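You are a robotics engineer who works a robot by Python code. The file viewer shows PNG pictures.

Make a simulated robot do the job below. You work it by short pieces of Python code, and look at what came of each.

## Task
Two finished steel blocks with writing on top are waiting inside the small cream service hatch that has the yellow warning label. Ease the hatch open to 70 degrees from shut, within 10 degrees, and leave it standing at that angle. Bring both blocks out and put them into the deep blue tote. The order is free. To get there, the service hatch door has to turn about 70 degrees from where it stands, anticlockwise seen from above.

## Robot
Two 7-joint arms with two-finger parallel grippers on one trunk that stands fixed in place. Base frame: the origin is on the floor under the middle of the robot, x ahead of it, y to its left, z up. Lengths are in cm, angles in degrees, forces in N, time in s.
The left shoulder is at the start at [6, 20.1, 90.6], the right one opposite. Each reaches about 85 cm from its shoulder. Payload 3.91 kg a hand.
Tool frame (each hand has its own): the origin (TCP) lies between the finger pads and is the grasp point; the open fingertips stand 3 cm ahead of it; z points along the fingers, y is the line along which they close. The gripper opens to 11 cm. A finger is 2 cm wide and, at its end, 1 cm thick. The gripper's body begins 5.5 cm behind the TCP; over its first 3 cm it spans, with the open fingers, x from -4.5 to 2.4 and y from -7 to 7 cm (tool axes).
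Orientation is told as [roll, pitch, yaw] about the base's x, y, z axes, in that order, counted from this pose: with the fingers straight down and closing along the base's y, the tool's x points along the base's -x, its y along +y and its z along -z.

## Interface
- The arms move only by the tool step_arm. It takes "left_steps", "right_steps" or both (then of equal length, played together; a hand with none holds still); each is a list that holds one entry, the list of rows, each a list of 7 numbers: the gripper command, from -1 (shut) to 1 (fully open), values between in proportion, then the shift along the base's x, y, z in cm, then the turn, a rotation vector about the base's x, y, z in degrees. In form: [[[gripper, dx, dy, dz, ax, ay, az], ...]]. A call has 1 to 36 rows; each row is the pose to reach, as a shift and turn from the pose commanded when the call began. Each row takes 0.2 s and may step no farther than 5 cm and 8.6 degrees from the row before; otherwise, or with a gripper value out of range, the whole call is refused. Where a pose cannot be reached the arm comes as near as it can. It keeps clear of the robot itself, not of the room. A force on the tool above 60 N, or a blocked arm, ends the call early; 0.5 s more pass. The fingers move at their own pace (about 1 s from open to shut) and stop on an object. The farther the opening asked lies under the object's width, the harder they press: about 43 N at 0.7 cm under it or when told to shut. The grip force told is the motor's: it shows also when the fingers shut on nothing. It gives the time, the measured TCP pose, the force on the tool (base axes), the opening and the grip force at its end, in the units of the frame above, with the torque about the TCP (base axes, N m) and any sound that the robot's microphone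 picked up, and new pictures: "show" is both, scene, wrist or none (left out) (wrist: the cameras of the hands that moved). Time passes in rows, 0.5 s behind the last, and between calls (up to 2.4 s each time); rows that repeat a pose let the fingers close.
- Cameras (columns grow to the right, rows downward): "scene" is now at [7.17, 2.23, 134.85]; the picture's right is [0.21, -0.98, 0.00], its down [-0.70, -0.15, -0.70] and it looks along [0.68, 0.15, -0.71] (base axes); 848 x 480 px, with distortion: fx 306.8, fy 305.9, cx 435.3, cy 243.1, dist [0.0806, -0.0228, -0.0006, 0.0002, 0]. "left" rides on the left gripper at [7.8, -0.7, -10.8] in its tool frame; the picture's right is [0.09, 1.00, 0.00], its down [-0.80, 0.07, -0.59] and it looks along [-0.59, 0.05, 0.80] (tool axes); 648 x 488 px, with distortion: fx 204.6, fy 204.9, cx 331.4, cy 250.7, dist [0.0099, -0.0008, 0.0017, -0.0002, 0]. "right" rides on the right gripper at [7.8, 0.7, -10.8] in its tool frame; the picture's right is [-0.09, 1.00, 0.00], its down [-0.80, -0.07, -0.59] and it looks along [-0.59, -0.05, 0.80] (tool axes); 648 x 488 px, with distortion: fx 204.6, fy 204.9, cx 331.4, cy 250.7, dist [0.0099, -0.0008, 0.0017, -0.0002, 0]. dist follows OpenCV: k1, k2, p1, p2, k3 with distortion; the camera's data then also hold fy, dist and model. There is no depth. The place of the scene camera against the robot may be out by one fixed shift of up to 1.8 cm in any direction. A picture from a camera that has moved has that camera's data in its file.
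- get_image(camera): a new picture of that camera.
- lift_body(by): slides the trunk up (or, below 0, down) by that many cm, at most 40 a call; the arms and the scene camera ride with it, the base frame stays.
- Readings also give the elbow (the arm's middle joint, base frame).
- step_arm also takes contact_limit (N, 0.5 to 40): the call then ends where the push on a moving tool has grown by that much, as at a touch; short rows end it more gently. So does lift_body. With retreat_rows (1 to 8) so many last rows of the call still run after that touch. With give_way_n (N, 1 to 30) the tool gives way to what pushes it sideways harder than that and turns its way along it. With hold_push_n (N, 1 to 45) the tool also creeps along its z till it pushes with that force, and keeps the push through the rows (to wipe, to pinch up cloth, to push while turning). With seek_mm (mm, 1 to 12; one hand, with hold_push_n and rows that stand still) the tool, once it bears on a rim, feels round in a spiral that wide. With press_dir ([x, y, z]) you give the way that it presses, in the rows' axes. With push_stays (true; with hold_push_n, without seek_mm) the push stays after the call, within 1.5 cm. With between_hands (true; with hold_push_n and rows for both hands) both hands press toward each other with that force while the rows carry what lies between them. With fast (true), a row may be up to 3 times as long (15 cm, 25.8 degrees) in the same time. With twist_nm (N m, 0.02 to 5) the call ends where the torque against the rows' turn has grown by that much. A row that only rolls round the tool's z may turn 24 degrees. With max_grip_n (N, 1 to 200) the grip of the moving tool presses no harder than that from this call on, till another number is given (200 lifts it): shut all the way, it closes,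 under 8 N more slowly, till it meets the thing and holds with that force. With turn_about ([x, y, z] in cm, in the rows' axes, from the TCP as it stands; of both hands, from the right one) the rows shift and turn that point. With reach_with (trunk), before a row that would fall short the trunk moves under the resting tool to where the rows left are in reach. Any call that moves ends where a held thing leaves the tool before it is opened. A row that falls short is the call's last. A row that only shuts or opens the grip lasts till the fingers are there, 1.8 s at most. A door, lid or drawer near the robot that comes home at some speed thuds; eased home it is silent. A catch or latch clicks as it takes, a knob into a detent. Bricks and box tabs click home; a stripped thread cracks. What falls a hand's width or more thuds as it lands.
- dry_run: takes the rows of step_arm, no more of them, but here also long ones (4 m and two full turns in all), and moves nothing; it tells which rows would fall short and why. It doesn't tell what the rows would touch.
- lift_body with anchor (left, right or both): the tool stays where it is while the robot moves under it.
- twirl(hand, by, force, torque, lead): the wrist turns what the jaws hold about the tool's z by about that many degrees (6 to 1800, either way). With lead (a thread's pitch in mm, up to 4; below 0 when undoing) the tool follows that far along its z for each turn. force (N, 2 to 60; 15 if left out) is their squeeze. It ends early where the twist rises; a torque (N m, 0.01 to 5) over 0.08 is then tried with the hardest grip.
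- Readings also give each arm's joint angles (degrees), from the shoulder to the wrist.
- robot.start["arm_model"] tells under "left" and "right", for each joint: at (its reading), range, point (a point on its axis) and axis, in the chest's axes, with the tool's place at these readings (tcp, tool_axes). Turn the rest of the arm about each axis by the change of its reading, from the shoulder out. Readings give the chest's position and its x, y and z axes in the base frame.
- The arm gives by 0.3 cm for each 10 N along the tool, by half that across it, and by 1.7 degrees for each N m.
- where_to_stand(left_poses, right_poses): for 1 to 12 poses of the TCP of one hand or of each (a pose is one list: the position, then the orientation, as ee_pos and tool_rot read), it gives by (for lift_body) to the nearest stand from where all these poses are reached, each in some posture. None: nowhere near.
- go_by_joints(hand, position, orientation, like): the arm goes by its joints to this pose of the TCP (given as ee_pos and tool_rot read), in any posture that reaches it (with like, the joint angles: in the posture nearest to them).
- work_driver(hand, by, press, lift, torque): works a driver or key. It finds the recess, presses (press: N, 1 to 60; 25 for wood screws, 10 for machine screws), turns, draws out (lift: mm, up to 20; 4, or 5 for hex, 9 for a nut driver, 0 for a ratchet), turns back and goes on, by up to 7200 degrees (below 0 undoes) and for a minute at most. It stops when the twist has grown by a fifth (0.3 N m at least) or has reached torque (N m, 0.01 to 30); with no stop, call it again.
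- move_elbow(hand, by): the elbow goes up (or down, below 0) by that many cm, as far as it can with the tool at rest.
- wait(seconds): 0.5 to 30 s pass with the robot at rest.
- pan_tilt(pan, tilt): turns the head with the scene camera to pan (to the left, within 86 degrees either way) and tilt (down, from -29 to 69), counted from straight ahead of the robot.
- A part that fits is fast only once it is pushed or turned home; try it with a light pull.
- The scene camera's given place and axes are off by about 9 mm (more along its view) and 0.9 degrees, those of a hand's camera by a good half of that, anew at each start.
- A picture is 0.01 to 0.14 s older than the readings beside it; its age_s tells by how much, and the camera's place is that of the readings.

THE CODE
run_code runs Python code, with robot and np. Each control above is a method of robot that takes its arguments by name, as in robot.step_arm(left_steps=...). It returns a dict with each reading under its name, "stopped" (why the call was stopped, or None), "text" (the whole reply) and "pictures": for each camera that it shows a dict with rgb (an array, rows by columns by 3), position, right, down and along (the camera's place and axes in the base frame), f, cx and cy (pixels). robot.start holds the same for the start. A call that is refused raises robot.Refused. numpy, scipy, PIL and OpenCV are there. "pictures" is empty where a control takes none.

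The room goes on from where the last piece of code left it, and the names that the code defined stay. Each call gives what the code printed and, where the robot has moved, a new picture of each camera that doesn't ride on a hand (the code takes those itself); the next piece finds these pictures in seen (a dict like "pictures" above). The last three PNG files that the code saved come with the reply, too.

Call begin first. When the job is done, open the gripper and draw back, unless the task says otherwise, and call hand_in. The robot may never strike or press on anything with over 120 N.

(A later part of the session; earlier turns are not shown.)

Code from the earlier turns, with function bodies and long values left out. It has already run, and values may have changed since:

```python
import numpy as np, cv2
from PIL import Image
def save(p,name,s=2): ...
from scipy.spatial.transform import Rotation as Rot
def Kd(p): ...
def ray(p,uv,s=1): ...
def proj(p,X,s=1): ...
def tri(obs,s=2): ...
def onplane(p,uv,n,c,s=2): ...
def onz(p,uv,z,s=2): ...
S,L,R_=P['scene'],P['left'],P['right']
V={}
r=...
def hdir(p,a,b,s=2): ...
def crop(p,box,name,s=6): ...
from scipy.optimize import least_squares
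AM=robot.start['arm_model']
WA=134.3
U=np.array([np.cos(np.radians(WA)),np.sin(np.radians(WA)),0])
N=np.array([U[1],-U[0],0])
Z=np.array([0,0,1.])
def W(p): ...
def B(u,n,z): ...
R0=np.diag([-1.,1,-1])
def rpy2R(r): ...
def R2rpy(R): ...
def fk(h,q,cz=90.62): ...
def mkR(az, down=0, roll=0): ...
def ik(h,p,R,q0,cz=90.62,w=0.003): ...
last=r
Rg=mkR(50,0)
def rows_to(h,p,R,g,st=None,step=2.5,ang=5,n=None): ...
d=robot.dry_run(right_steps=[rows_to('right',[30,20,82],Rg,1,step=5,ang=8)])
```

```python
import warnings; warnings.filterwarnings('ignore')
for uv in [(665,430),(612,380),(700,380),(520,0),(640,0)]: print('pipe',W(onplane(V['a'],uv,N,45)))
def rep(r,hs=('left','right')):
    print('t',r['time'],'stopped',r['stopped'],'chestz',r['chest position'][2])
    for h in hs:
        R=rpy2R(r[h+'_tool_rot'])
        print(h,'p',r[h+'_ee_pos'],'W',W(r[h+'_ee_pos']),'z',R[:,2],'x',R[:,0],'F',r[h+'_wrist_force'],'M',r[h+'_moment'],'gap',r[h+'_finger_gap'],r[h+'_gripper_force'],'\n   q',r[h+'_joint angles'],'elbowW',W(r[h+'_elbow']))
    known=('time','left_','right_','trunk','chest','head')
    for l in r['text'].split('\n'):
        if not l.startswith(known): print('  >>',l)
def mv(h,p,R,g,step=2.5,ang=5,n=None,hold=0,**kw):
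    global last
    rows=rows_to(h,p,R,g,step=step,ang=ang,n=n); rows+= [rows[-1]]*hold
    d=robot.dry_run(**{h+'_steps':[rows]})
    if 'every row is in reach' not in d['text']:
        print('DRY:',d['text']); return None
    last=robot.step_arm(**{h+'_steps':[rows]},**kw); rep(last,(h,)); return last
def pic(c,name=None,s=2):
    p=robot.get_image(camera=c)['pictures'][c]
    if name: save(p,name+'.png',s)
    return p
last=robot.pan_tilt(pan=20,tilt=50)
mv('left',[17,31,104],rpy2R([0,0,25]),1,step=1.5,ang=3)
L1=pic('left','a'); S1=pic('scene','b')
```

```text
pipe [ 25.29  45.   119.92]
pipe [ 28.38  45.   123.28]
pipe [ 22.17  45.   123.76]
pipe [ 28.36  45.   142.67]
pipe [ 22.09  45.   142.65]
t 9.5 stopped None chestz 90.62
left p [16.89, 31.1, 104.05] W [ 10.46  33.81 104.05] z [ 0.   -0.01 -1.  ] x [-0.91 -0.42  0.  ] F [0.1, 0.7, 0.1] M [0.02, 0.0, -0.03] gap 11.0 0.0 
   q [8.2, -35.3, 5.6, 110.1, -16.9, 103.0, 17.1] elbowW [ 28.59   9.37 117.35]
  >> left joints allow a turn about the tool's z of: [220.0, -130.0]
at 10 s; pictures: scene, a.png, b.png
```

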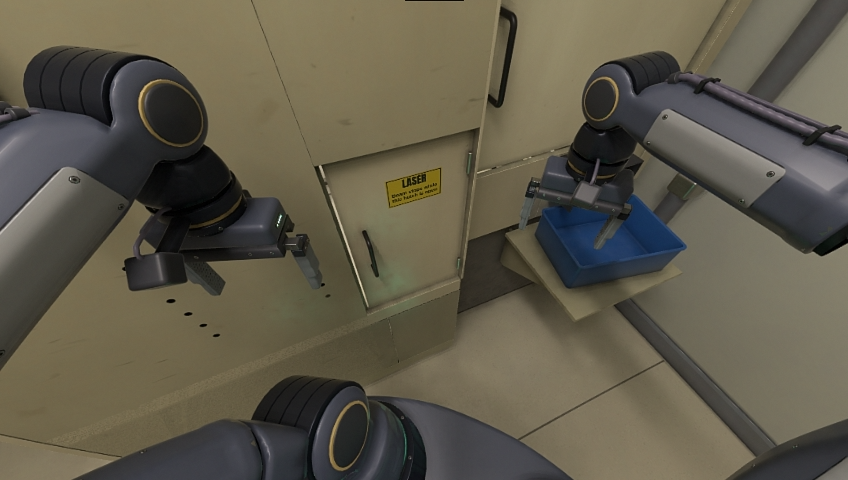

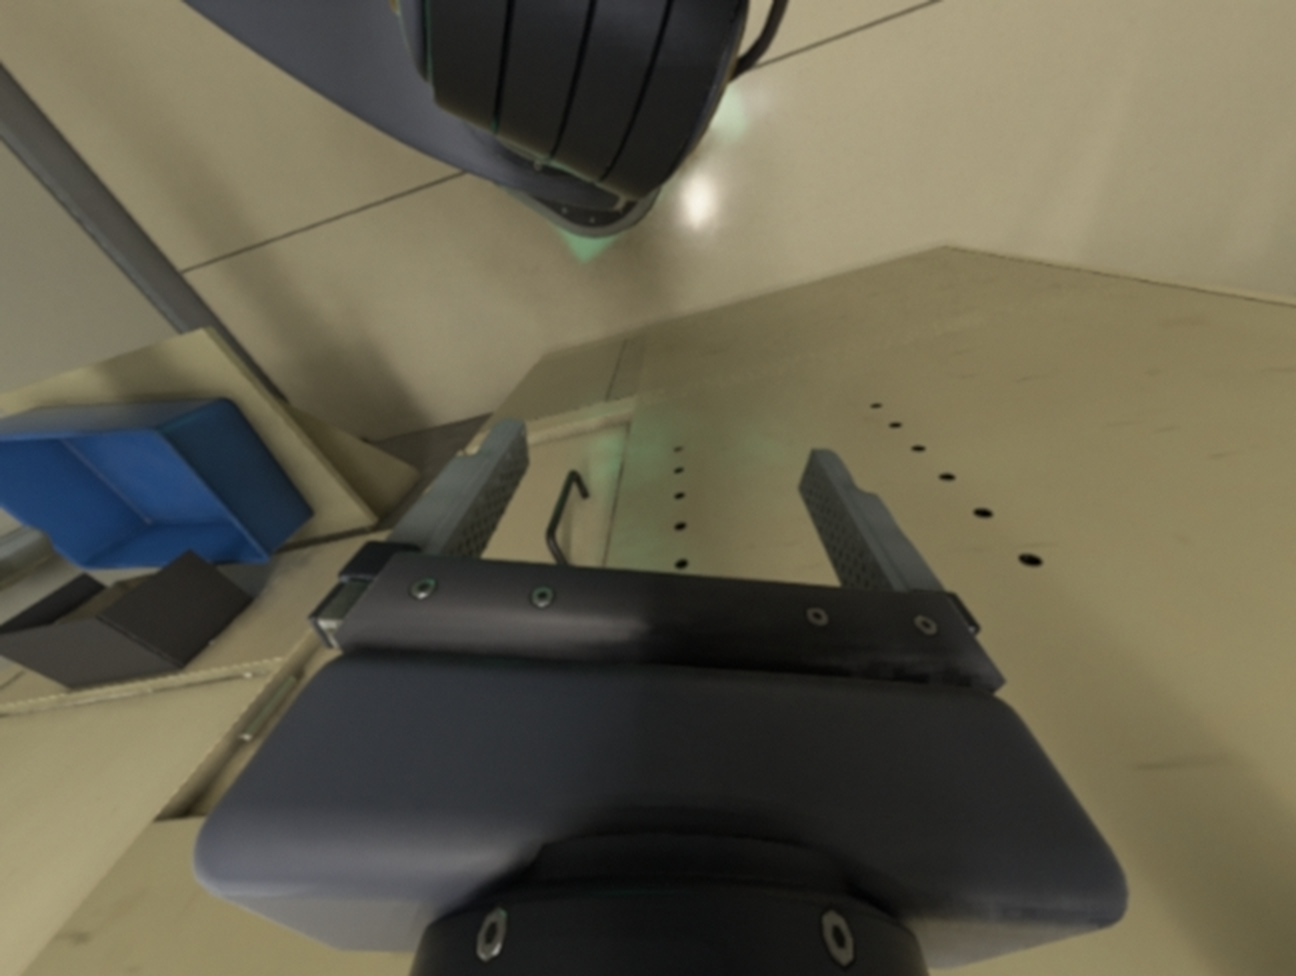

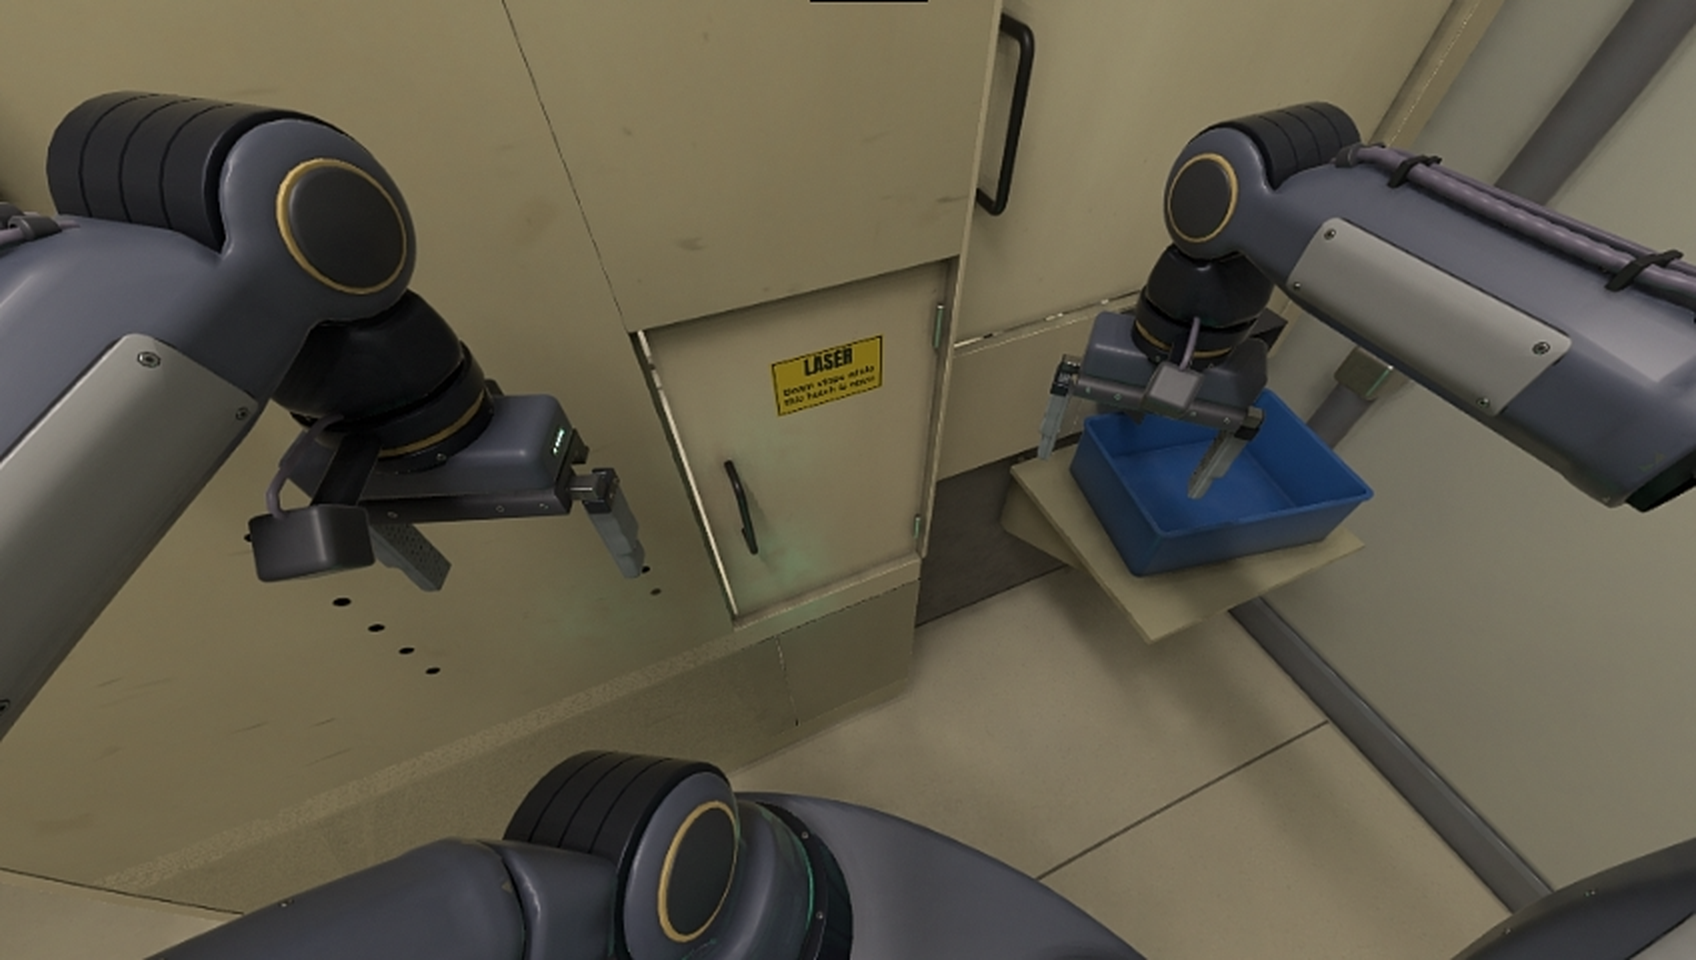

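```python
for n,o in dict(hbotcorner=[(S1,(755,550)),(L1,(573,474)),(L,(709,421)),(R_,(1190,168))],hbotatt=[(S1,(743,530)),(L1,(585,495)),(L,(729,443)),(R_,(1203,208))],
   htopcorner=[(S1,(741,492)),(L1,(550,537)),(L,(718,478))],htopatt=[(S1,(729,464)),(L,(746,512))],
   hingeTtop=[(S1,(941,305)),(L1,(246,738)),(R_,(1142,716))],
   frameTR=[(S1,(960,257)),(L1,(157,821))],
   toteNear=[(S1,(1162,534)),(L1,(160,431)),(R_,(586,483))],toteL=[(S1,(1086,421)),(L1,(268,559)),(R_,(697,585))],toteNearBot=[(S1,(1138,575)),(L1,(226,400)),(R_,(595,445))],
   shelfc=[(S1,(1150,641)),(L1,(207,328)),(R_,(560,378))],shelfL=[(S1,(1011,468)),(L1,(377,524)),(R_,(746,517))],toteR=[(S1,(1373,494)),(L,(227,598))],
   ).items():
    X,e=tri(o);print(n,X,W(X),e)
for uv in [(627,331),(960,257),(735,627),(920,557)]: print(W(onplane(S1,uv,N,49.5)))
```

```text
hbotcorner [38.08 30.43 75.37] [-4.82 48.51 75.37] [1.41 0.78 0.49 0.64]
hbotatt [40.37 32.97 75.15] [-4.6  51.92 75.15] [1.22 0.8  0.4  0.62]
htopcorner [40.47 31.01 82.74] [-6.07 50.62 82.74] [0.63 0.11 0.74]
htopatt [45.29 35.17 80.74] [-6.46 56.98 80.74] [0.48 0.48]
hingeTtop [ 56.15  15.29 100.52] [-28.27  50.87 100.52] [0.86 0.83 0.93]
frameTR [ 58.23  13.78 104.54] [-30.81  51.3  104.54] [0.33 0.33]
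toteNear [ 63.1  -15.73  68.21] [-55.32  34.17  68.21] [0.33 0.99 0.92]
toteL [79.55 -3.17 70.18] [-57.83  54.72  70.18] [0.75 0.99 1.44]
toteNearBot [ 63.2  -15.97  58.27] [-55.57  34.08  58.27] [0.28 0.97 0.92]
shelfc [ 53.93 -18.82  56.74] [-51.13  25.46  56.74] [0.51 1.05 0.59]
shelfL [78.12  5.58 57.88] [-50.57  59.81  57.88] [0.85 0.9  1.37]
toteR [ 77.93 -40.31  69.24] [-83.28  27.62  69.24] [0.44 0.44]
[ -1.37  49.5  106.03]
[-29.83  49.5  105.36]
[-1.34 49.5  58.75]
[-29.19  49.5   58.15]
at 10 s; pictures: none, as the robot has not moved
```

```python
Hg=B(-28.5,51.3,0)
h0=B(-5,48,81)
def arc(p,a,H=None):
    H=Hg if H is None else H
    return H+Rot.from_euler('z',a,degrees=True).apply(p-H)
q=np.array(last['right_joint angles'])
for cz in [90.6,80,70]:
  for dn in [0,25]:
    print('cz',cz,'down',dn)
    qq=q.copy()
    for nm,p,R in [('pre',B(-7,38,84),mkR(55,dn,180))]+[(a,arc(h0,a),mkR(50+a*0.8,dn,180)) for a in (0,25,50,75)]:
        qq,e=ik('right',p,R,qq,cz); pts=fk('right',qq,cz)[2]
        print(nm,qq.round(0),round(e,2),'el',pts[3],'wr',pts[5])
```

```text
cz 90.6 down 0
pre [-51.  62.   5. 126.   1. -81. -16.] 0.01 el [ 24.71  -4.04 113.64] wr [20.33  4.74 84.01]
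0 [-52.  73.   6. 103.   7. -71. -19.] 0.0 el [ 25.69   0.27 108.89] wr [24.67 14.24 81.01]
25 [-42.  65.  -2. 123. -28. -78.  -9.] 0.0 el [ 28.76  -6.11 111.21] wr [26.45  1.39 81.01]
50 [-31.  59. -20. 124. -71. -86.   5.] 0.0 el [ 30.89 -12.29 112.03] wr [ 33.43 -10.12  81.01]
75 [ -22.   61.  -32.  104. -102. -102.   19.] 0.0 el [ 33.31 -15.51 109.91] wr [ 44.75 -18.21  81.  ]
cz 90.6 down 25
pre [-70.  47. -13. 124.   8. -37.  -5.] 0.01 el [ 14.43  -6.41 120.29] wr [21.43  6.32 92.67]
0 [-71.  62. -15. 102.  17. -30.  -6.] 0.0 el [ 15.6    0.94 115.16] wr [25.9  15.72 89.67]
25 [-51.  50.  -6. 122. -25. -40.   1.] 0.0 el [ 22.31  -8.99 117.99] wr [27.11  3.2  89.67]
50 [-37.  43. -18. 125. -79. -52.  21.] 0.0 el [ 24.42 -15.73 118.58] wr [33.43 -8.2  89.67]
75 [ -27.   47.  -29.  108. -115.  -77.   31.] 0.0 el [ 27.82 -17.65 116.27] wr [ 44.09 -16.41  89.67]
cz 80 down 0
pre [-56.  41.   4. 127.   8. -62. -16.] 0.01 el [ 18.22 -11.82 110.38] wr [20.33  4.74 84.01]
0 [-58.  56.   3. 106.  14. -58. -20.] 0.0 el [ 20.93  -4.31 105.82] wr [24.67 14.24 81.01]
25 [-42.  44.   3. 126. -25. -61.  -5.] 0.0 el [ 23.41 -13.61 108.2 ] wr [26.45  1.39 81.01]
50 [-28.  37. -10. 127. -76. -70.  19.] 0.0 el [ 23.75 -20.61 108.76] wr [ 33.43 -10.12  81.  ]
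75 [ -18.   41.  -19.  107. -108.  -94.   36.] 0.0 el [ 27.05 -22.6  106.33] wr [ 44.75 -18.21  81.  ]
cz 80 down 25
pre [ -13.   53.   67.  119. -124.   53.   92.] 0.01 el [ 32.18 -21.68 101.3 ] wr [21.43  6.31 92.67]
0 [ -23.   66.   58.   99. -130.   54.   89.] 0.0 el [ 34.35 -13.4   97.06] wr [25.9  15.71 89.66]
25 [  -2.   55.   64.  119. -130.   32.   81.] 0.0 el [ 33.65 -26.01  98.52] wr [27.11  3.19 89.66]
50 [  17.   37.   56.  122. -141.  -15.   81.] 0.0 el [ 25.27 -34.94 103.53] wr [33.43 -8.2  89.66]
75 [  25.   38.   48.  105. -158.  -56.   78.] 0.0 el [ 24.85 -37.69 101.93] wr [ 44.09 -16.41  89.66]
cz 70 down 0
pre [-61.  25.   3. 121.  15. -41. -22.] 0.01 el [ 13.05 -18.9  103.04] wr [20.33  4.74 84.01]
0 [-62.  44.   0. 103.  21. -43. -25.] 0.0 el [ 16.77  -9.16 100.08] wr [24.67 14.24 81.01]
25 [-41.  28.  10. 122. -25. -41.   1.] 0.0 el [ 18.08 -20.54 101.57] wr [26.45  1.39 81.01]
50 [-27.  20.  -1. 123. -82. -59.  40.] 0.0 el [ 16.37 -26.18 101.62] wr [ 33.43 -10.12  81.  ]
75 [ -15.   28.   -8.  103. -110.  -90.   54.] 0.0 el [ 21.12 -26.75  99.51] wr [ 44.75 -18.21  81.  ]
cz 70 down 25
pre [-27.  27.  48. 108. -92.  32.  77.] 0.01 el [ 19.8  -23.81 100.64] wr [21.43  6.31 92.67]
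0 [ -37.   46.   40.   91. -102.   38.   81.] 0.0 el [ 25.24 -14.56  97.2 ] wr [25.9  15.71 89.66]
25 [-11.  33.  56. 110. -87.  16.  56.] 0.0 el [ 23.81 -26.7   97.98] wr [27.11  3.2  89.66]
50 [ 26.  63. 100. 113. -60.  43.  -1.] 0.0 el [ 32.97 -37.88  80.05] wr [33.43 -8.2  89.67]
75 [ 32.  78. 111.  97. -43.  75. -34.] 0.0 el [ 34.12 -38.9   70.48] wr [ 44.09 -16.4   89.67]
at 10 s; pictures: none, as the robot has not moved
```

```python
mv('right',B(-12,35,83),mkR(62,5,180),1,step=1.5,ang=3.5)
R1=pic('right','a')
```

```text
t 17.5 stopped None chestz 90.65
right p [33.33, 15.72, 83.16] W [-12.03  34.83  83.16] z [ 0.47  0.88 -0.09] x [-0.04 -0.08 -1.  ] F [-0.3, 0.2, 0.2] M [-0.02, 0.01, 0.01] gap 11.0 0.0 
   q [-75.6, 66.0, -36.7, 133.6, -12.8, -86.1, 21.6] elbowW [ -7.52  12.28 114.  ]
  >> right joints allow a turn about the tool's z of: [300.0, -60.0]
at 17 s; pictures: scene, a.png
```

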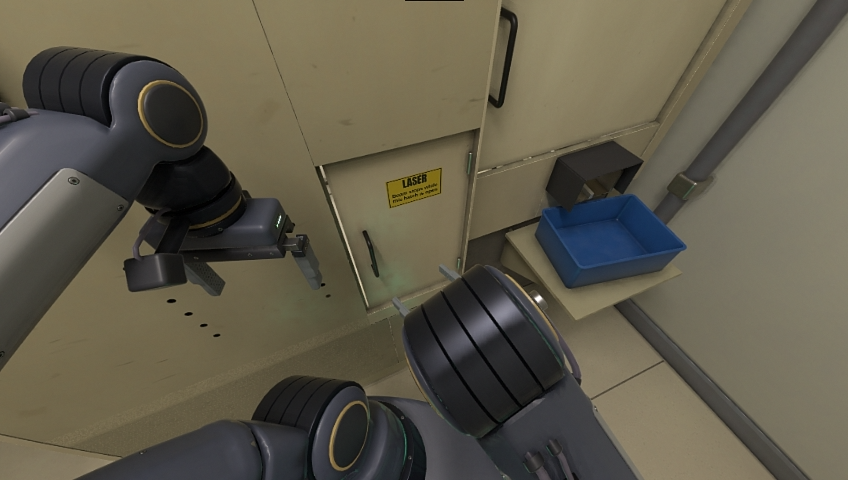

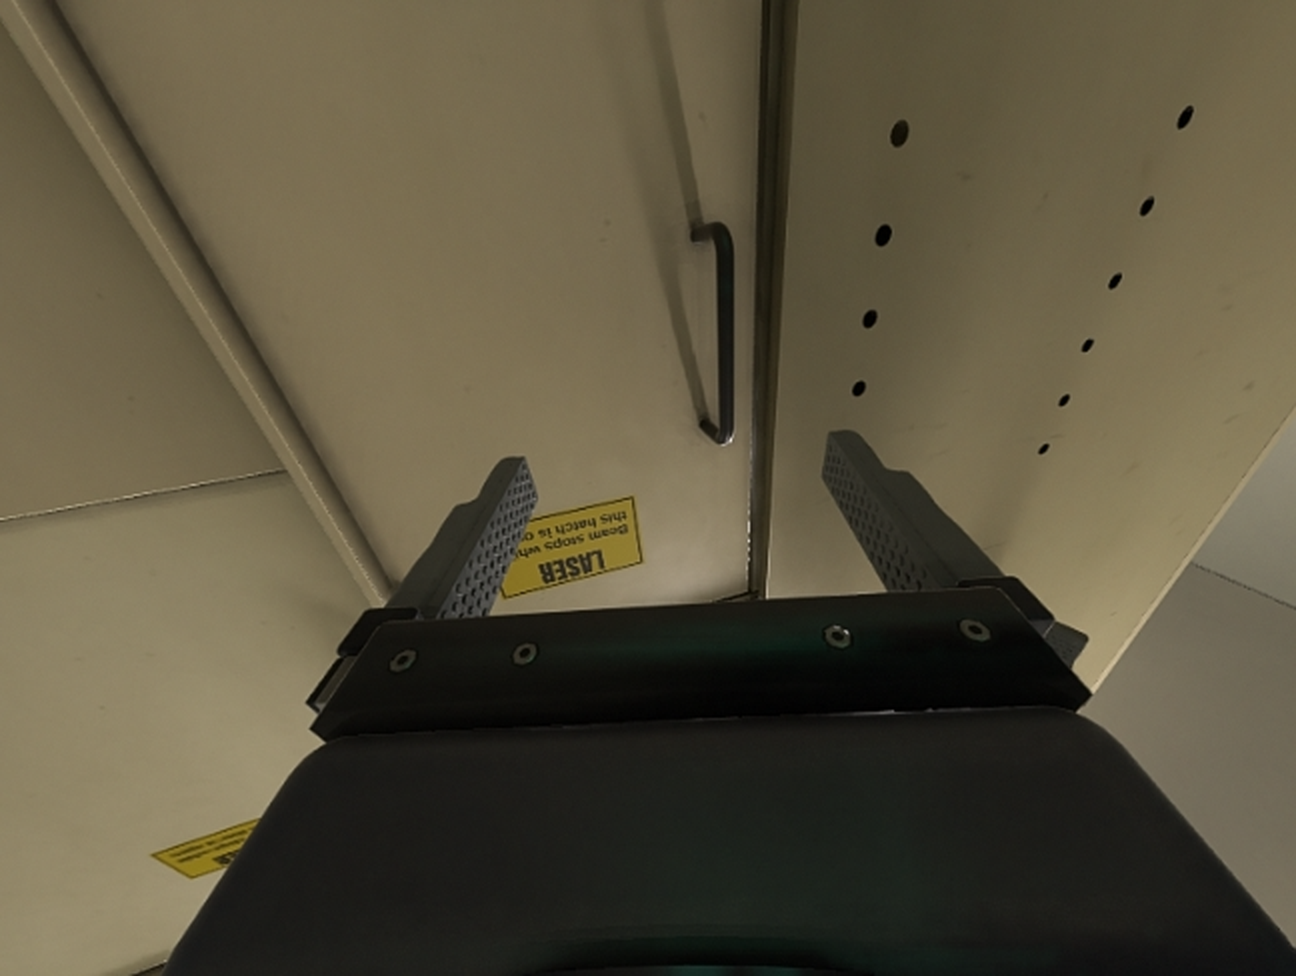

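```python
S2=seen['scene']
for n,o in dict(hbotcorner=[(R1,(722,232)),(L,(709,421)),(R_,(1190,168))],hbotatt=[(R1,(697,233)),(L,(729,443)),(R_,(1203,208))],
   htopcorner=[(R1,(724,436)),(L1,(550,537)),(L,(718,478))],htopatt=[(R1,(705,424)),(L,(746,512))]).items():
    X,e=tri(o);print(n,X,W(X),e)
mv('right',B(-4.8,40,81),mkR(46,0,180),0.0,step=1,ang=2.5)
R2=pic('right','a')
```

```text
hbotcorner [37.63 30.88 75.71] [-4.18 48.5  75.71] [0.42 0.23 0.49]
hbotatt [40.05 33.32 75.55] [-4.13 51.93 75.55] [0.27 0.24 0.4 ]
htopcorner [36.77 30.29 87.13] [-4.   47.47 87.13] [0.21 0.3  0.1 ]
htopatt [39.46 32.83 87.68] [-4.06 51.17 87.68] [0.01 0.01]
t 19.9 stopped None chestz 90.61
right p [31.99, 24.44, 80.88] W [-4.85 39.96 80.88] z [0.7  0.72 0.  ] x [ 0.  0. -1.] F [-0.2, 0.2, 0.1] M [-0.03, 0.01, -0.02] gap 5.44 0.1 
   q [-87.0, 74.4, -22.1, 118.2, 28.0, -74.1, 10.7] elbowW [  0.17  10.63 110.51]
  >> right joints allow a turn about the tool's z of: [20.0, -20.0]
at 20 s; pictures: scene, a.png
```

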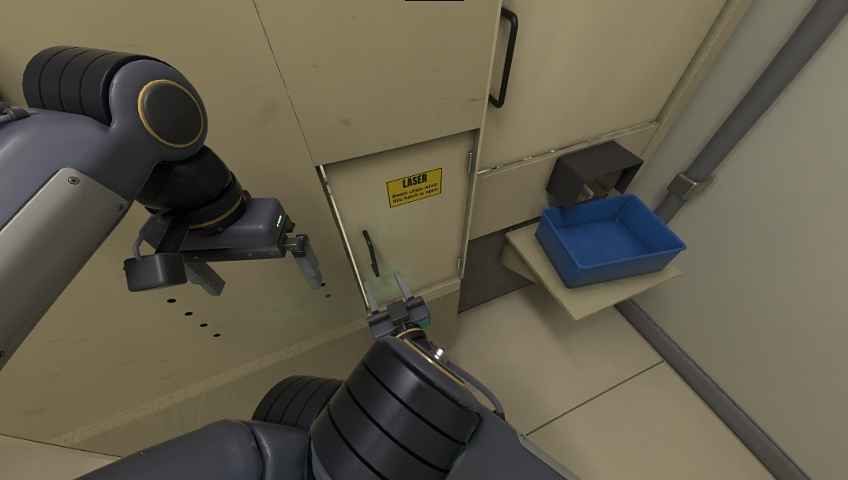

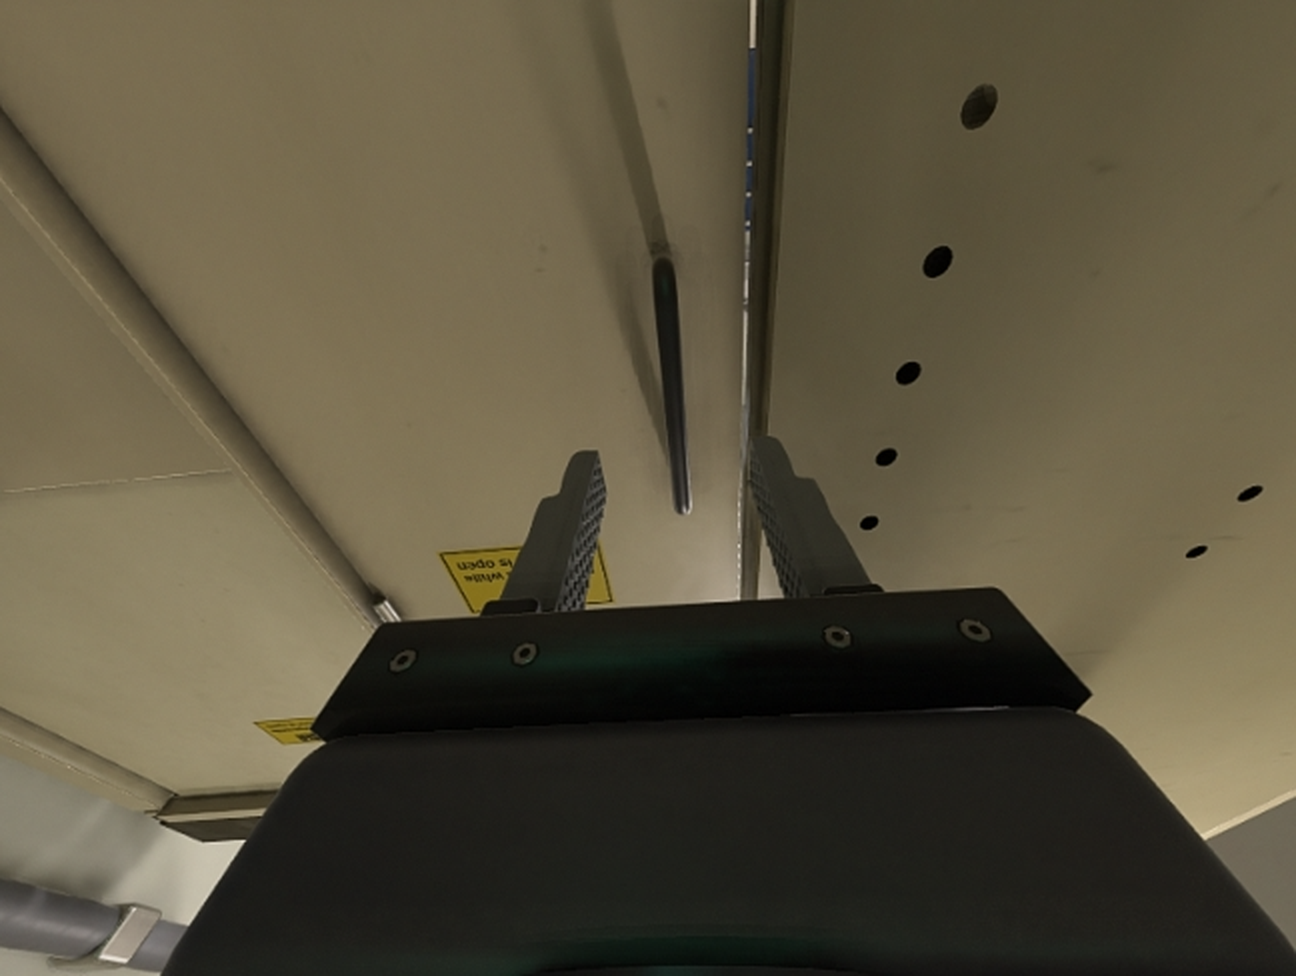

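```python
for n,o in dict(hbotcorner=[(R1,(722,232)),(R2,(664,272)),(R_,(1190,168))],hbotcorner2=[(R1,(722,232)),(R2,(664,272))],
   htopcorner=[(R1,(724,436)),(R2,(683,505))],
   hole1=[(R1,(899,133)),(R2,(979,106))],hole2=[(R1,(883,235)),(R2,(937,261))],hole3=[(R1,(870,319)),(R2,(908,373))],hole4=[(R1,(859,388)),(R2,(886,457))],
   holeB=[(R1,(1064,400)),(R2,(1250,493))],holeB2=[(R1,(1044,449)),(R2,(1197,552))],
   spot=[(R1,(702,118)),(R2,(662,104))],spot2=[(R1,(607,223)),(R2,(543,249))],lab=[(R1,(642,563)),(R2,(611,602))],
   lab2=[(R2,(440,552)),(R_,(1122,517))],hingeTbot=[(R2,(378,597)),(R_,(1058,625))]).items():
    X,e=tri(o);print(n,X,W(X),e)
print(proj(R2,last['right_ee_pos'],2))
```

```text
hbotcorner [37.76 31.37 75.61] [-3.92 48.93 75.61] [0.39 0.03 0.41]
hbotcorner2 [37.21 30.88 75.63] [-3.88 48.2  75.63] [0.1 0.1]
htopcorner [37.2  30.91 87.57] [-3.86 48.21 87.57] [0.03 0.03]
hole1 [30.05 41.25 71.55] [ 8.53 50.31 71.55] [0.09 0.09]
hole2 [30.02 41.25 76.63] [ 8.56 50.3  76.63] [0.09 0.09]
hole3 [29.97 41.3  81.77] [ 8.62 50.3  81.77] [0.08 0.08]
hole4 [29.92 41.12 86.78] [ 8.54 50.13 86.78] [0.05 0.05]
holeB [12.79 59.08 92.25] [33.35 50.42 92.25] [0.03 0.03]
holeB2 [12.76 58.85 97.39] [33.2  50.23 97.39] [0.04 0.04]
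spot [39.41 33.72 70.25] [-3.39 51.76 70.25] [0.1 0.1]
spot2 [43.65 29.46 74.61] [-9.4  51.81 74.61] [0.08 0.08]
lab [44.1  28.61 99.42] [-10.32  51.54  99.42] [0.05 0.05]
lab2 [52.65 20.46 92.69] [-22.13  51.97  92.69] [0.06 0.06]
hingeTbot [56.55 15.82 96.44] [-28.17  51.52  96.44] [0.21 0.21]
[[657.36 497.07]]
at 20 s; pictures: none, as the robot has not moved
```

```python
def G(gap): return 2*gap/11-1
Hg=B(-28.3,51.4,0)
Rg=mkR(46,0,180)
mv('right',B(-3.9,44,81.6),Rg,G(3.0),step=1,ang=2.5,hold=2)
R3=pic('right','a')
mv('right',B(-3.9,47.4,81.6),Rg,G(3.0),step=0.5,contact_limit=5)
R4=pic('right','b')
```

```text
t 21.4 stopped None chestz 90.61
right p [34.23, 28.11, 81.52] W [-3.79 44.13 81.52] z [0.69 0.72 0.  ] x [-0.  0. -1.] F [0.1, -0.1, -0.1] M [-0.02, 0.01, 0.01] gap 2.99 0.1 
   q [-85.1, 74.7, -23.0, 110.4, 26.9, -67.7, 7.9] elbowW [ -0.69  11.49 110.19]
  >> right joints allow a turn about the tool's z of: [270.0, -20.0]
t 23.2 stopped None chestz 90.61
right p [36.63, 30.11, 81.71] W [-4.03 47.25 81.71] z [0.7  0.72 0.  ] x [ 0.  0. -1.] F [0.2, 0.4, 0.6] M [0.0, 0.02, 0.0] gap 2.99 0.0 
   q [-82.5, 76.1, -23.8, 104.1, 25.2, -63.7, 6.8] elbowW [ -1.46  12.72 109.67]
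  >> right joints allow a turn about the tool's z of: [270.0, -20.0]
at 23 s; pictures: scene, a.png, b.png
```

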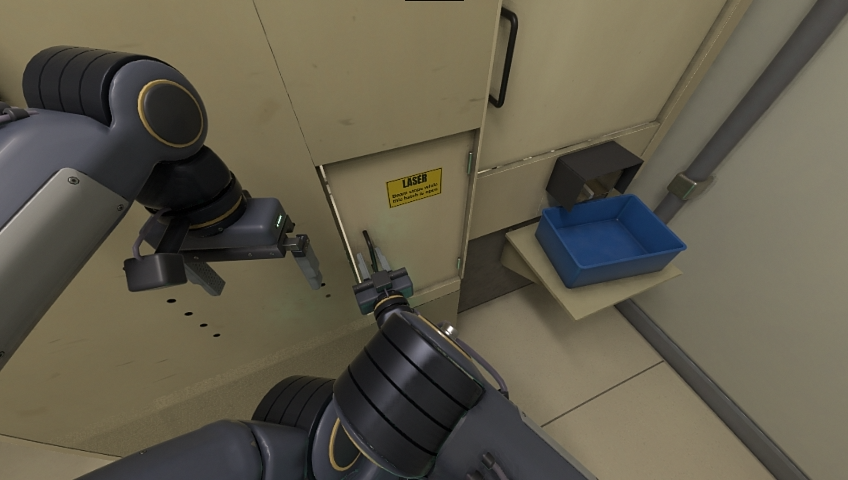

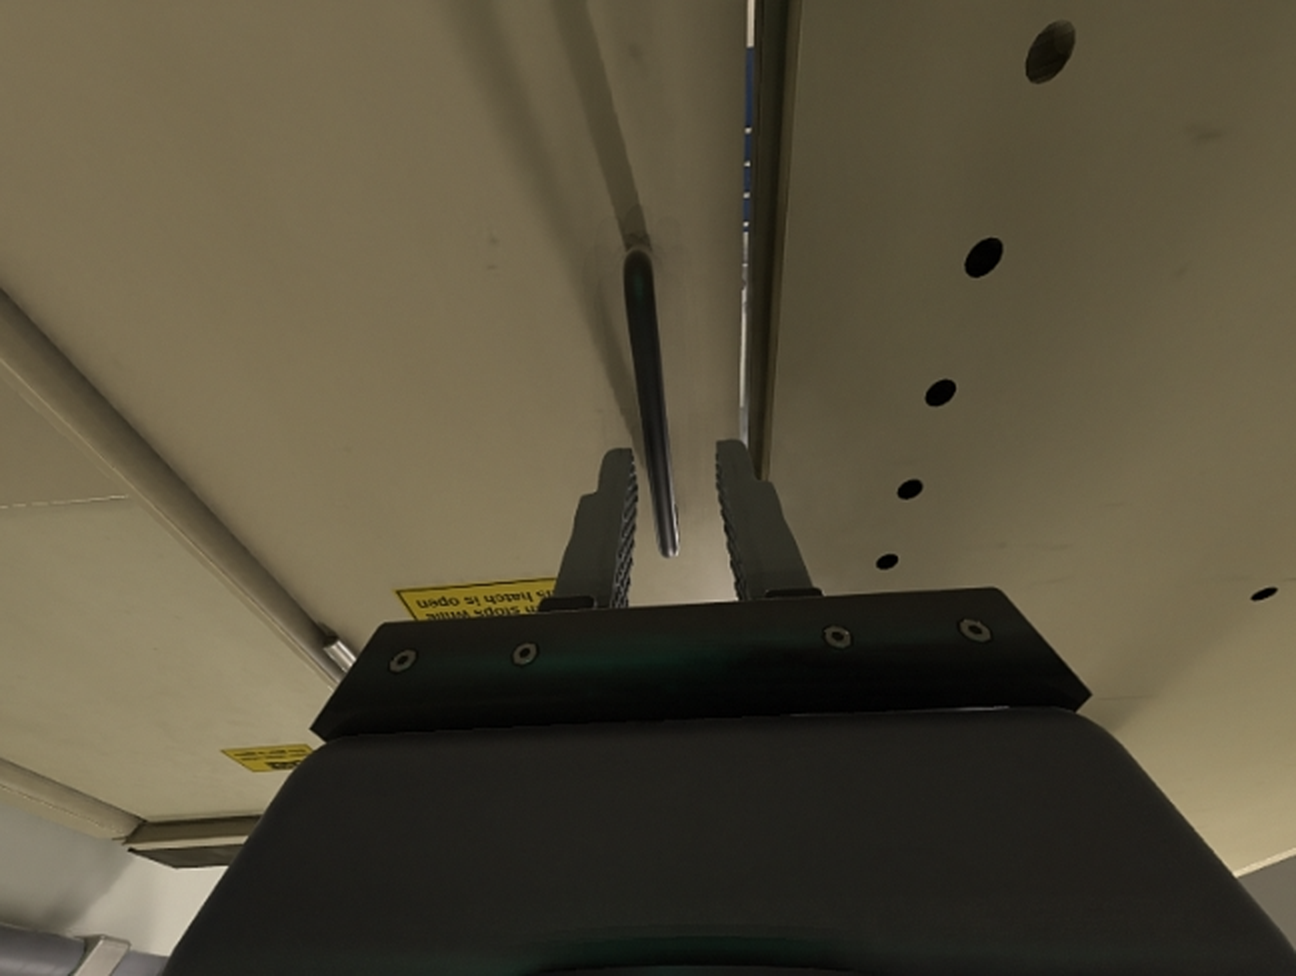

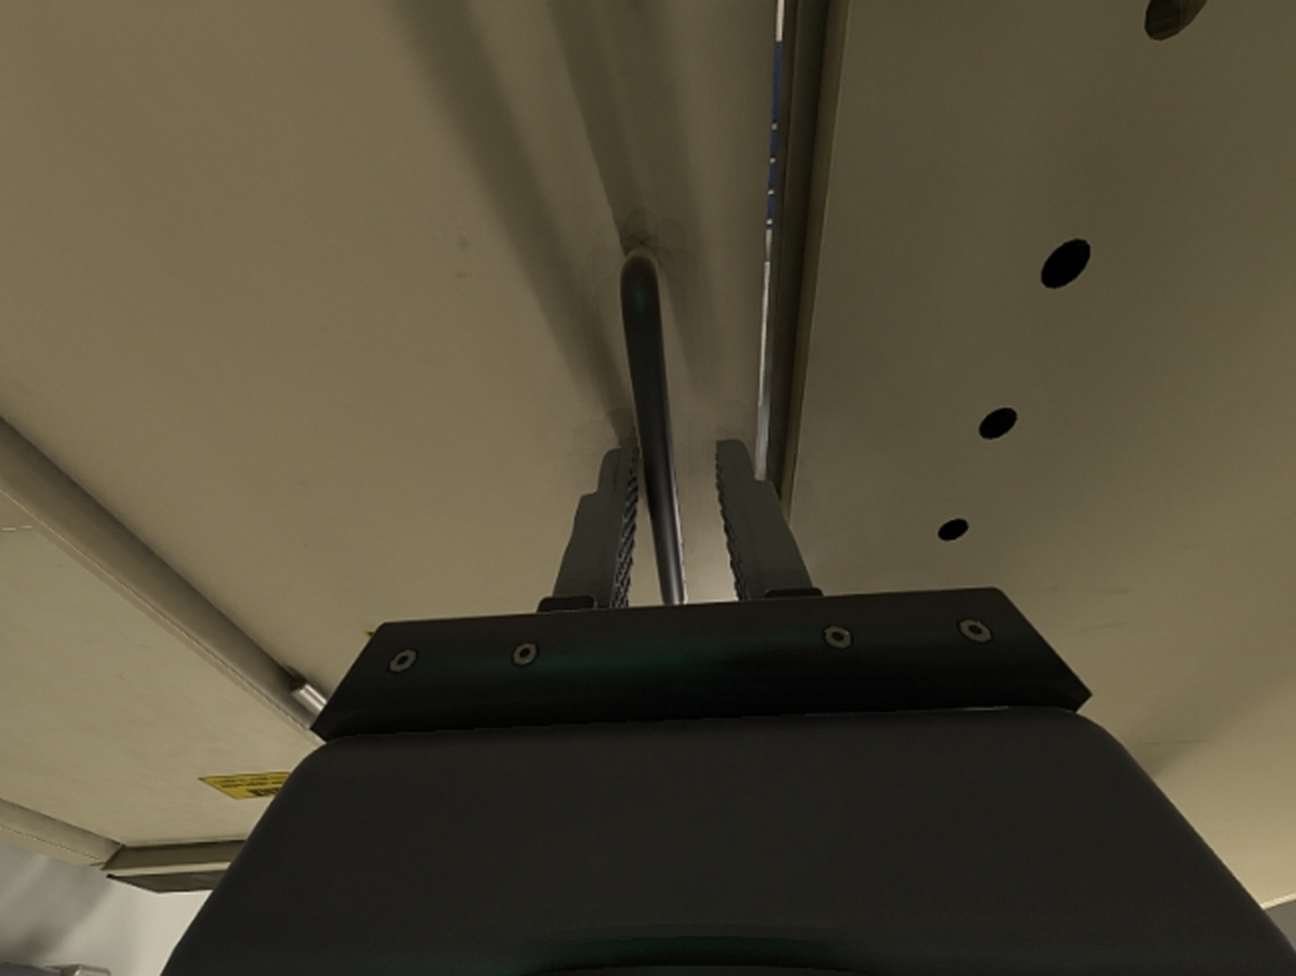

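```python
mv('right',B(-4.45,47.7,81.6),Rg,G(3.0),step=0.3,contact_limit=5)
last=robot.step_arm(right_steps=[[[-1,0,0,0,0,0,0]]*4],max_grip_n=35); rep(last,('right',))
R5=pic('right','a')
Hg=B(-28.8,51.3,0)
def arcrows(a0,a1,da,g=-1,k=1.0,H=None):
    p0=np.array(last['right_ee_pos']); n=int(np.ceil(abs(a1-a0)/da))
    return [[g]+list(arc(p0,a,H)-p0)+[0,0,a*k] for a in np.linspace(0,a1-a0,n+1)[1:]]
print(robot.dry_run(right_steps=[arcrows(0,78,3)])['text'])
```

```text
t 24.1 stopped None chestz 90.58
right p [37.13, 30.24, 81.52] W [-4.29 47.69 81.52] z [ 0.7   0.72 -0.  ] x [ 0. -0. -1.] F [0.7, 0.8, 0.0] M [0.0, -0.02, 0.01] gap 2.99 0.1 
   q [-82.3, 76.4, -24.6, 103.3, 24.6, -62.8, 7.0] elbowW [ -1.61  12.66 109.14]
  >> right joints allow a turn about the tool's z of: [270.0, -30.0]
t 25.9 stopped None chestz 90.58
right p [37.29, 30.15, 81.54] W [-4.47 47.75 81.54] z [ 0.69  0.72 -0.  ] x [-0. -0. -1.] F [-0.9, -3.0, -0.2] M [0.08, 0.0, -0.02] gap 0.96 34.5 
   q [-82.0, 76.3, -24.5, 103.5, 24.0, -62.9, 7.4] elbowW [ -1.69  12.52 109.31]
  >> right joints allow a turn about the tool's z of: [270.0, -30.0]
every row is in reach
at 26 s; pictures: scene, a.png
```

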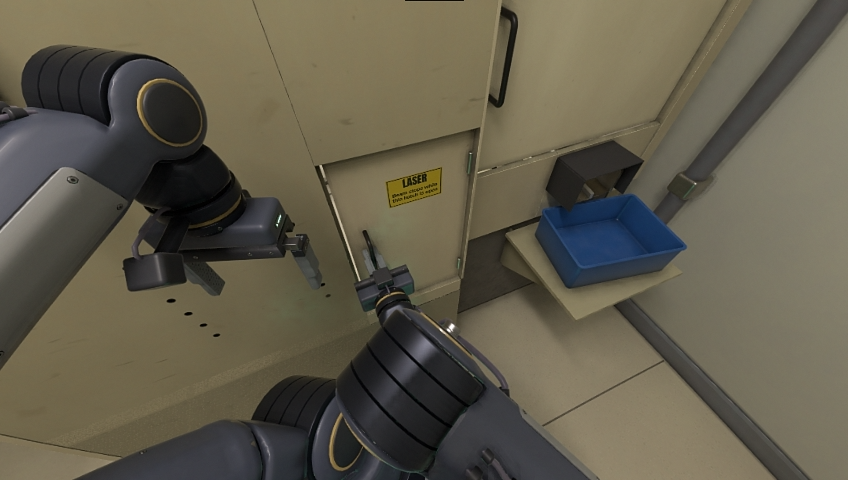

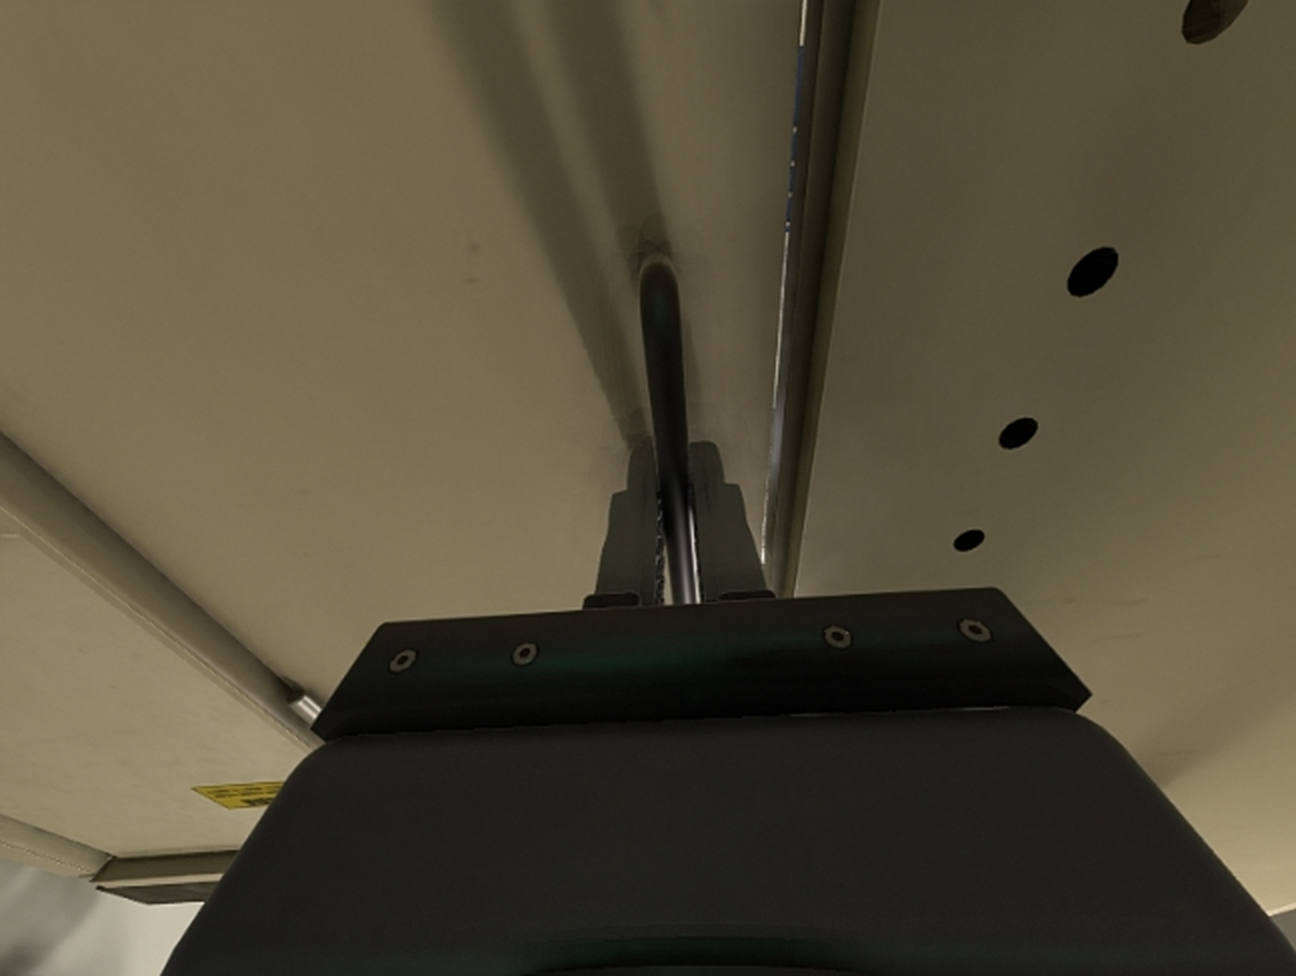

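```python
track=[(0,np.array(last['right_ee_pos']),np.array(last['right_wrist_force']))]
last=robot.step_arm(right_steps=[arcrows(0,10,0.7)],contact_limit=28); rep(last,('right',))
track.append((10,np.array(last['right_ee_pos']),np.array(last['right_wrist_force'])))
print(W(last['right_wrist_force']))
R6=pic('right','a')
```

```text
t 29.2 stopped None chestz 90.63
right p [34.92, 26.72, 81.55] W [-5.27 43.65 81.55] z [ 0.56  0.83 -0.01] x [-0.   -0.01 -1.  ] F [3.1, -1.1, 0.2] M [0.05, -0.02, 0.1] gap 0.96 33.5 
   q [-79.8, 73.7, -26.7, 113.8, 8.1, -72.9, 15.8] elbowW [ -3.45  12.9  110.15]
  >> right joints allow a turn about the tool's z of: [270.0, -40.0]
[-2.95  1.45  0.2 ]
at 29 s; pictures: scene, a.png
```

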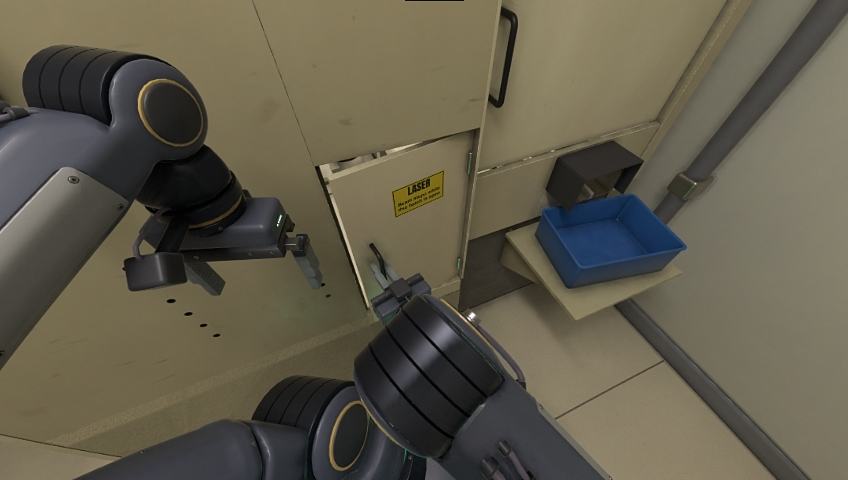

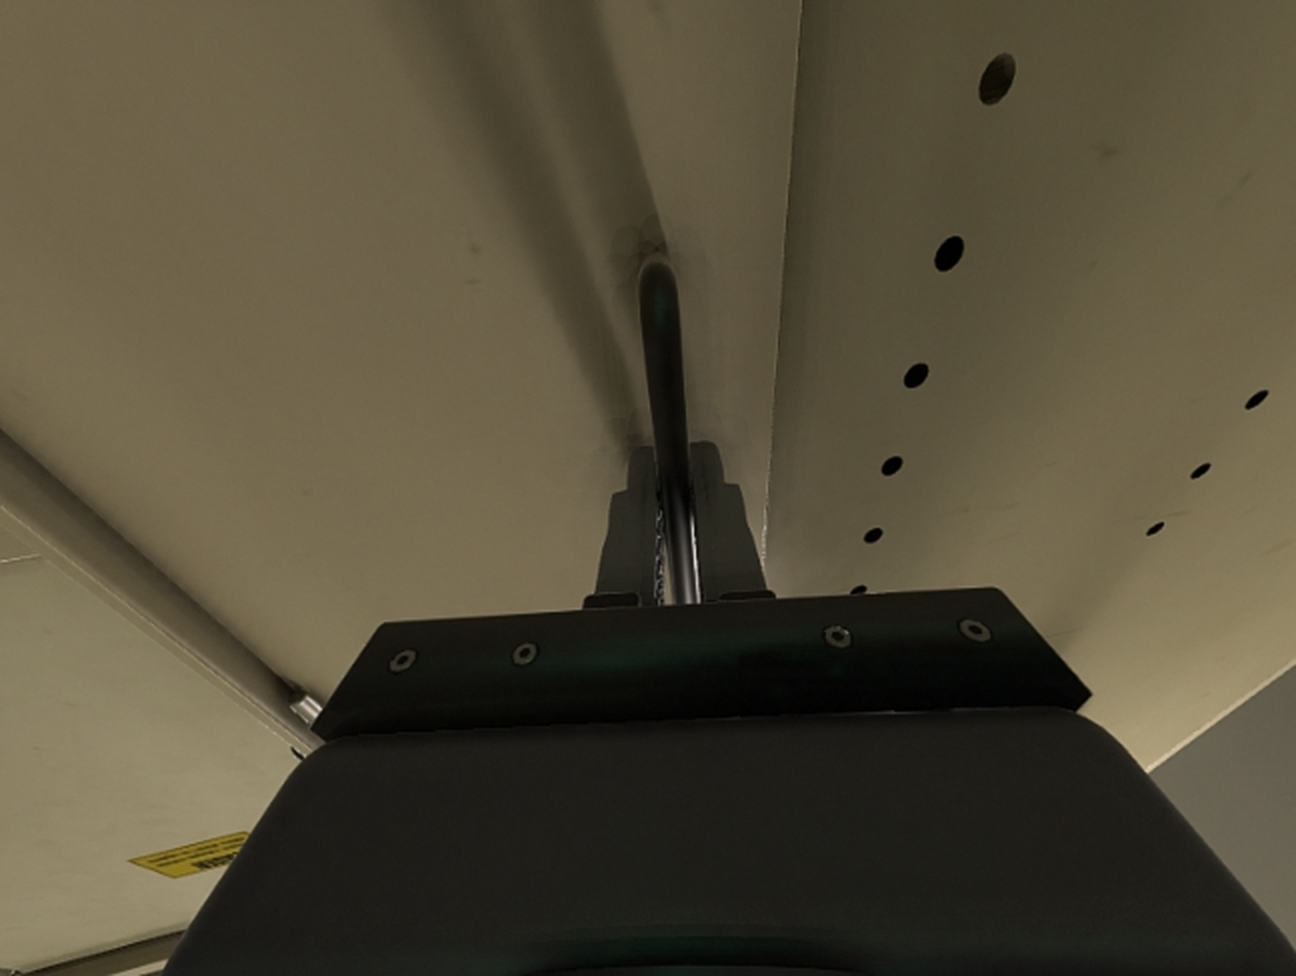

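```python
def az(st,h='right'):
    z=rpy2R(st[h+'_tool_rot'])[:,2]; return np.degrees(np.arctan2(z[1],z[0]))
for a0,a1 in [(10,25),(25,40),(40,55)]:
    last=robot.step_arm(right_steps=[arcrows(a0,a1,1.0)],contact_limit=15); rep(last,('right',))
    p=np.array(last['right_ee_pos']);F=np.array(last['right_wrist_force']); rd=(p-Hg)[:2]; 
    print('az',az(last),'r',np.linalg.norm(rd),'Frad',F[:2]@rd/np.linalg.norm(rd))
    track.append((a1,p,F))
    if last['stopped'] or np.linalg.norm(F)>12: break
R7=pic('right','a')
```

```text
t 32.6 stopped None chestz 90.66
right p [32.97, 20.43, 81.52] W [-8.41 37.87 81.52] z [ 0.33  0.94 -0.01] x [-0.   -0.01 -1.  ] F [7.4, -1.2, 0.2] M [0.05, -0.05, 0.0] gap 0.96 34.4 
   q [-73.4, 72.7, -34.0, 124.2, -16.4, -90.7, 22.0] elbowW [ -6.6   14.94 110.76]
  >> right joints allow a turn about the tool's z of: [290.0, -70.0]
az 70.89979185314239 r 24.4223010200556 Frad -7.485594291676633
t 36.1 stopped None chestz 90.64
right p [32.43, 14.23, 81.52] W [-12.47  33.15  81.52] z [ 0.07  1.   -0.01] x [-0.   -0.01 -1.  ] F [8.0, -0.1, 0.2] M [-0.18, -0.04, 0.08] gap 0.96 34.1 
   q [-59.3, 70.4, -40.1, 125.6, -47.1, -103.3, 17.6] elbowW [-14.29  17.16 110.6 ]
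  >> right joints allow a turn about the tool's z of: [360.0, -200.0]
az 86.10000380783084 r 24.419342306427296 Frad -7.989425017510495
t 39.5 stopped None chestz 90.78
right p [33.71, 7.98, 81.5] W [-17.83  29.7   81.5 ] z [-0.19  0.98 -0.01] x [ 0.   -0.01 -1.  ] F [12.2, 3.8, 0.5] M [0.09, 0.06, -0.12] gap 0.96 34.7 
   q [-36.6, 61.4, -33.4, 118.2, -82.1, -97.7, 12.4] elbowW [-27.28  14.95 112.09]
  >> right joints allow a turn about the tool's z of: [160.0, -180.0]
az 100.89989734050612 r 24.225547234926527 Frad -12.778093678063437
at 40 s; pictures: scene, a.png
```

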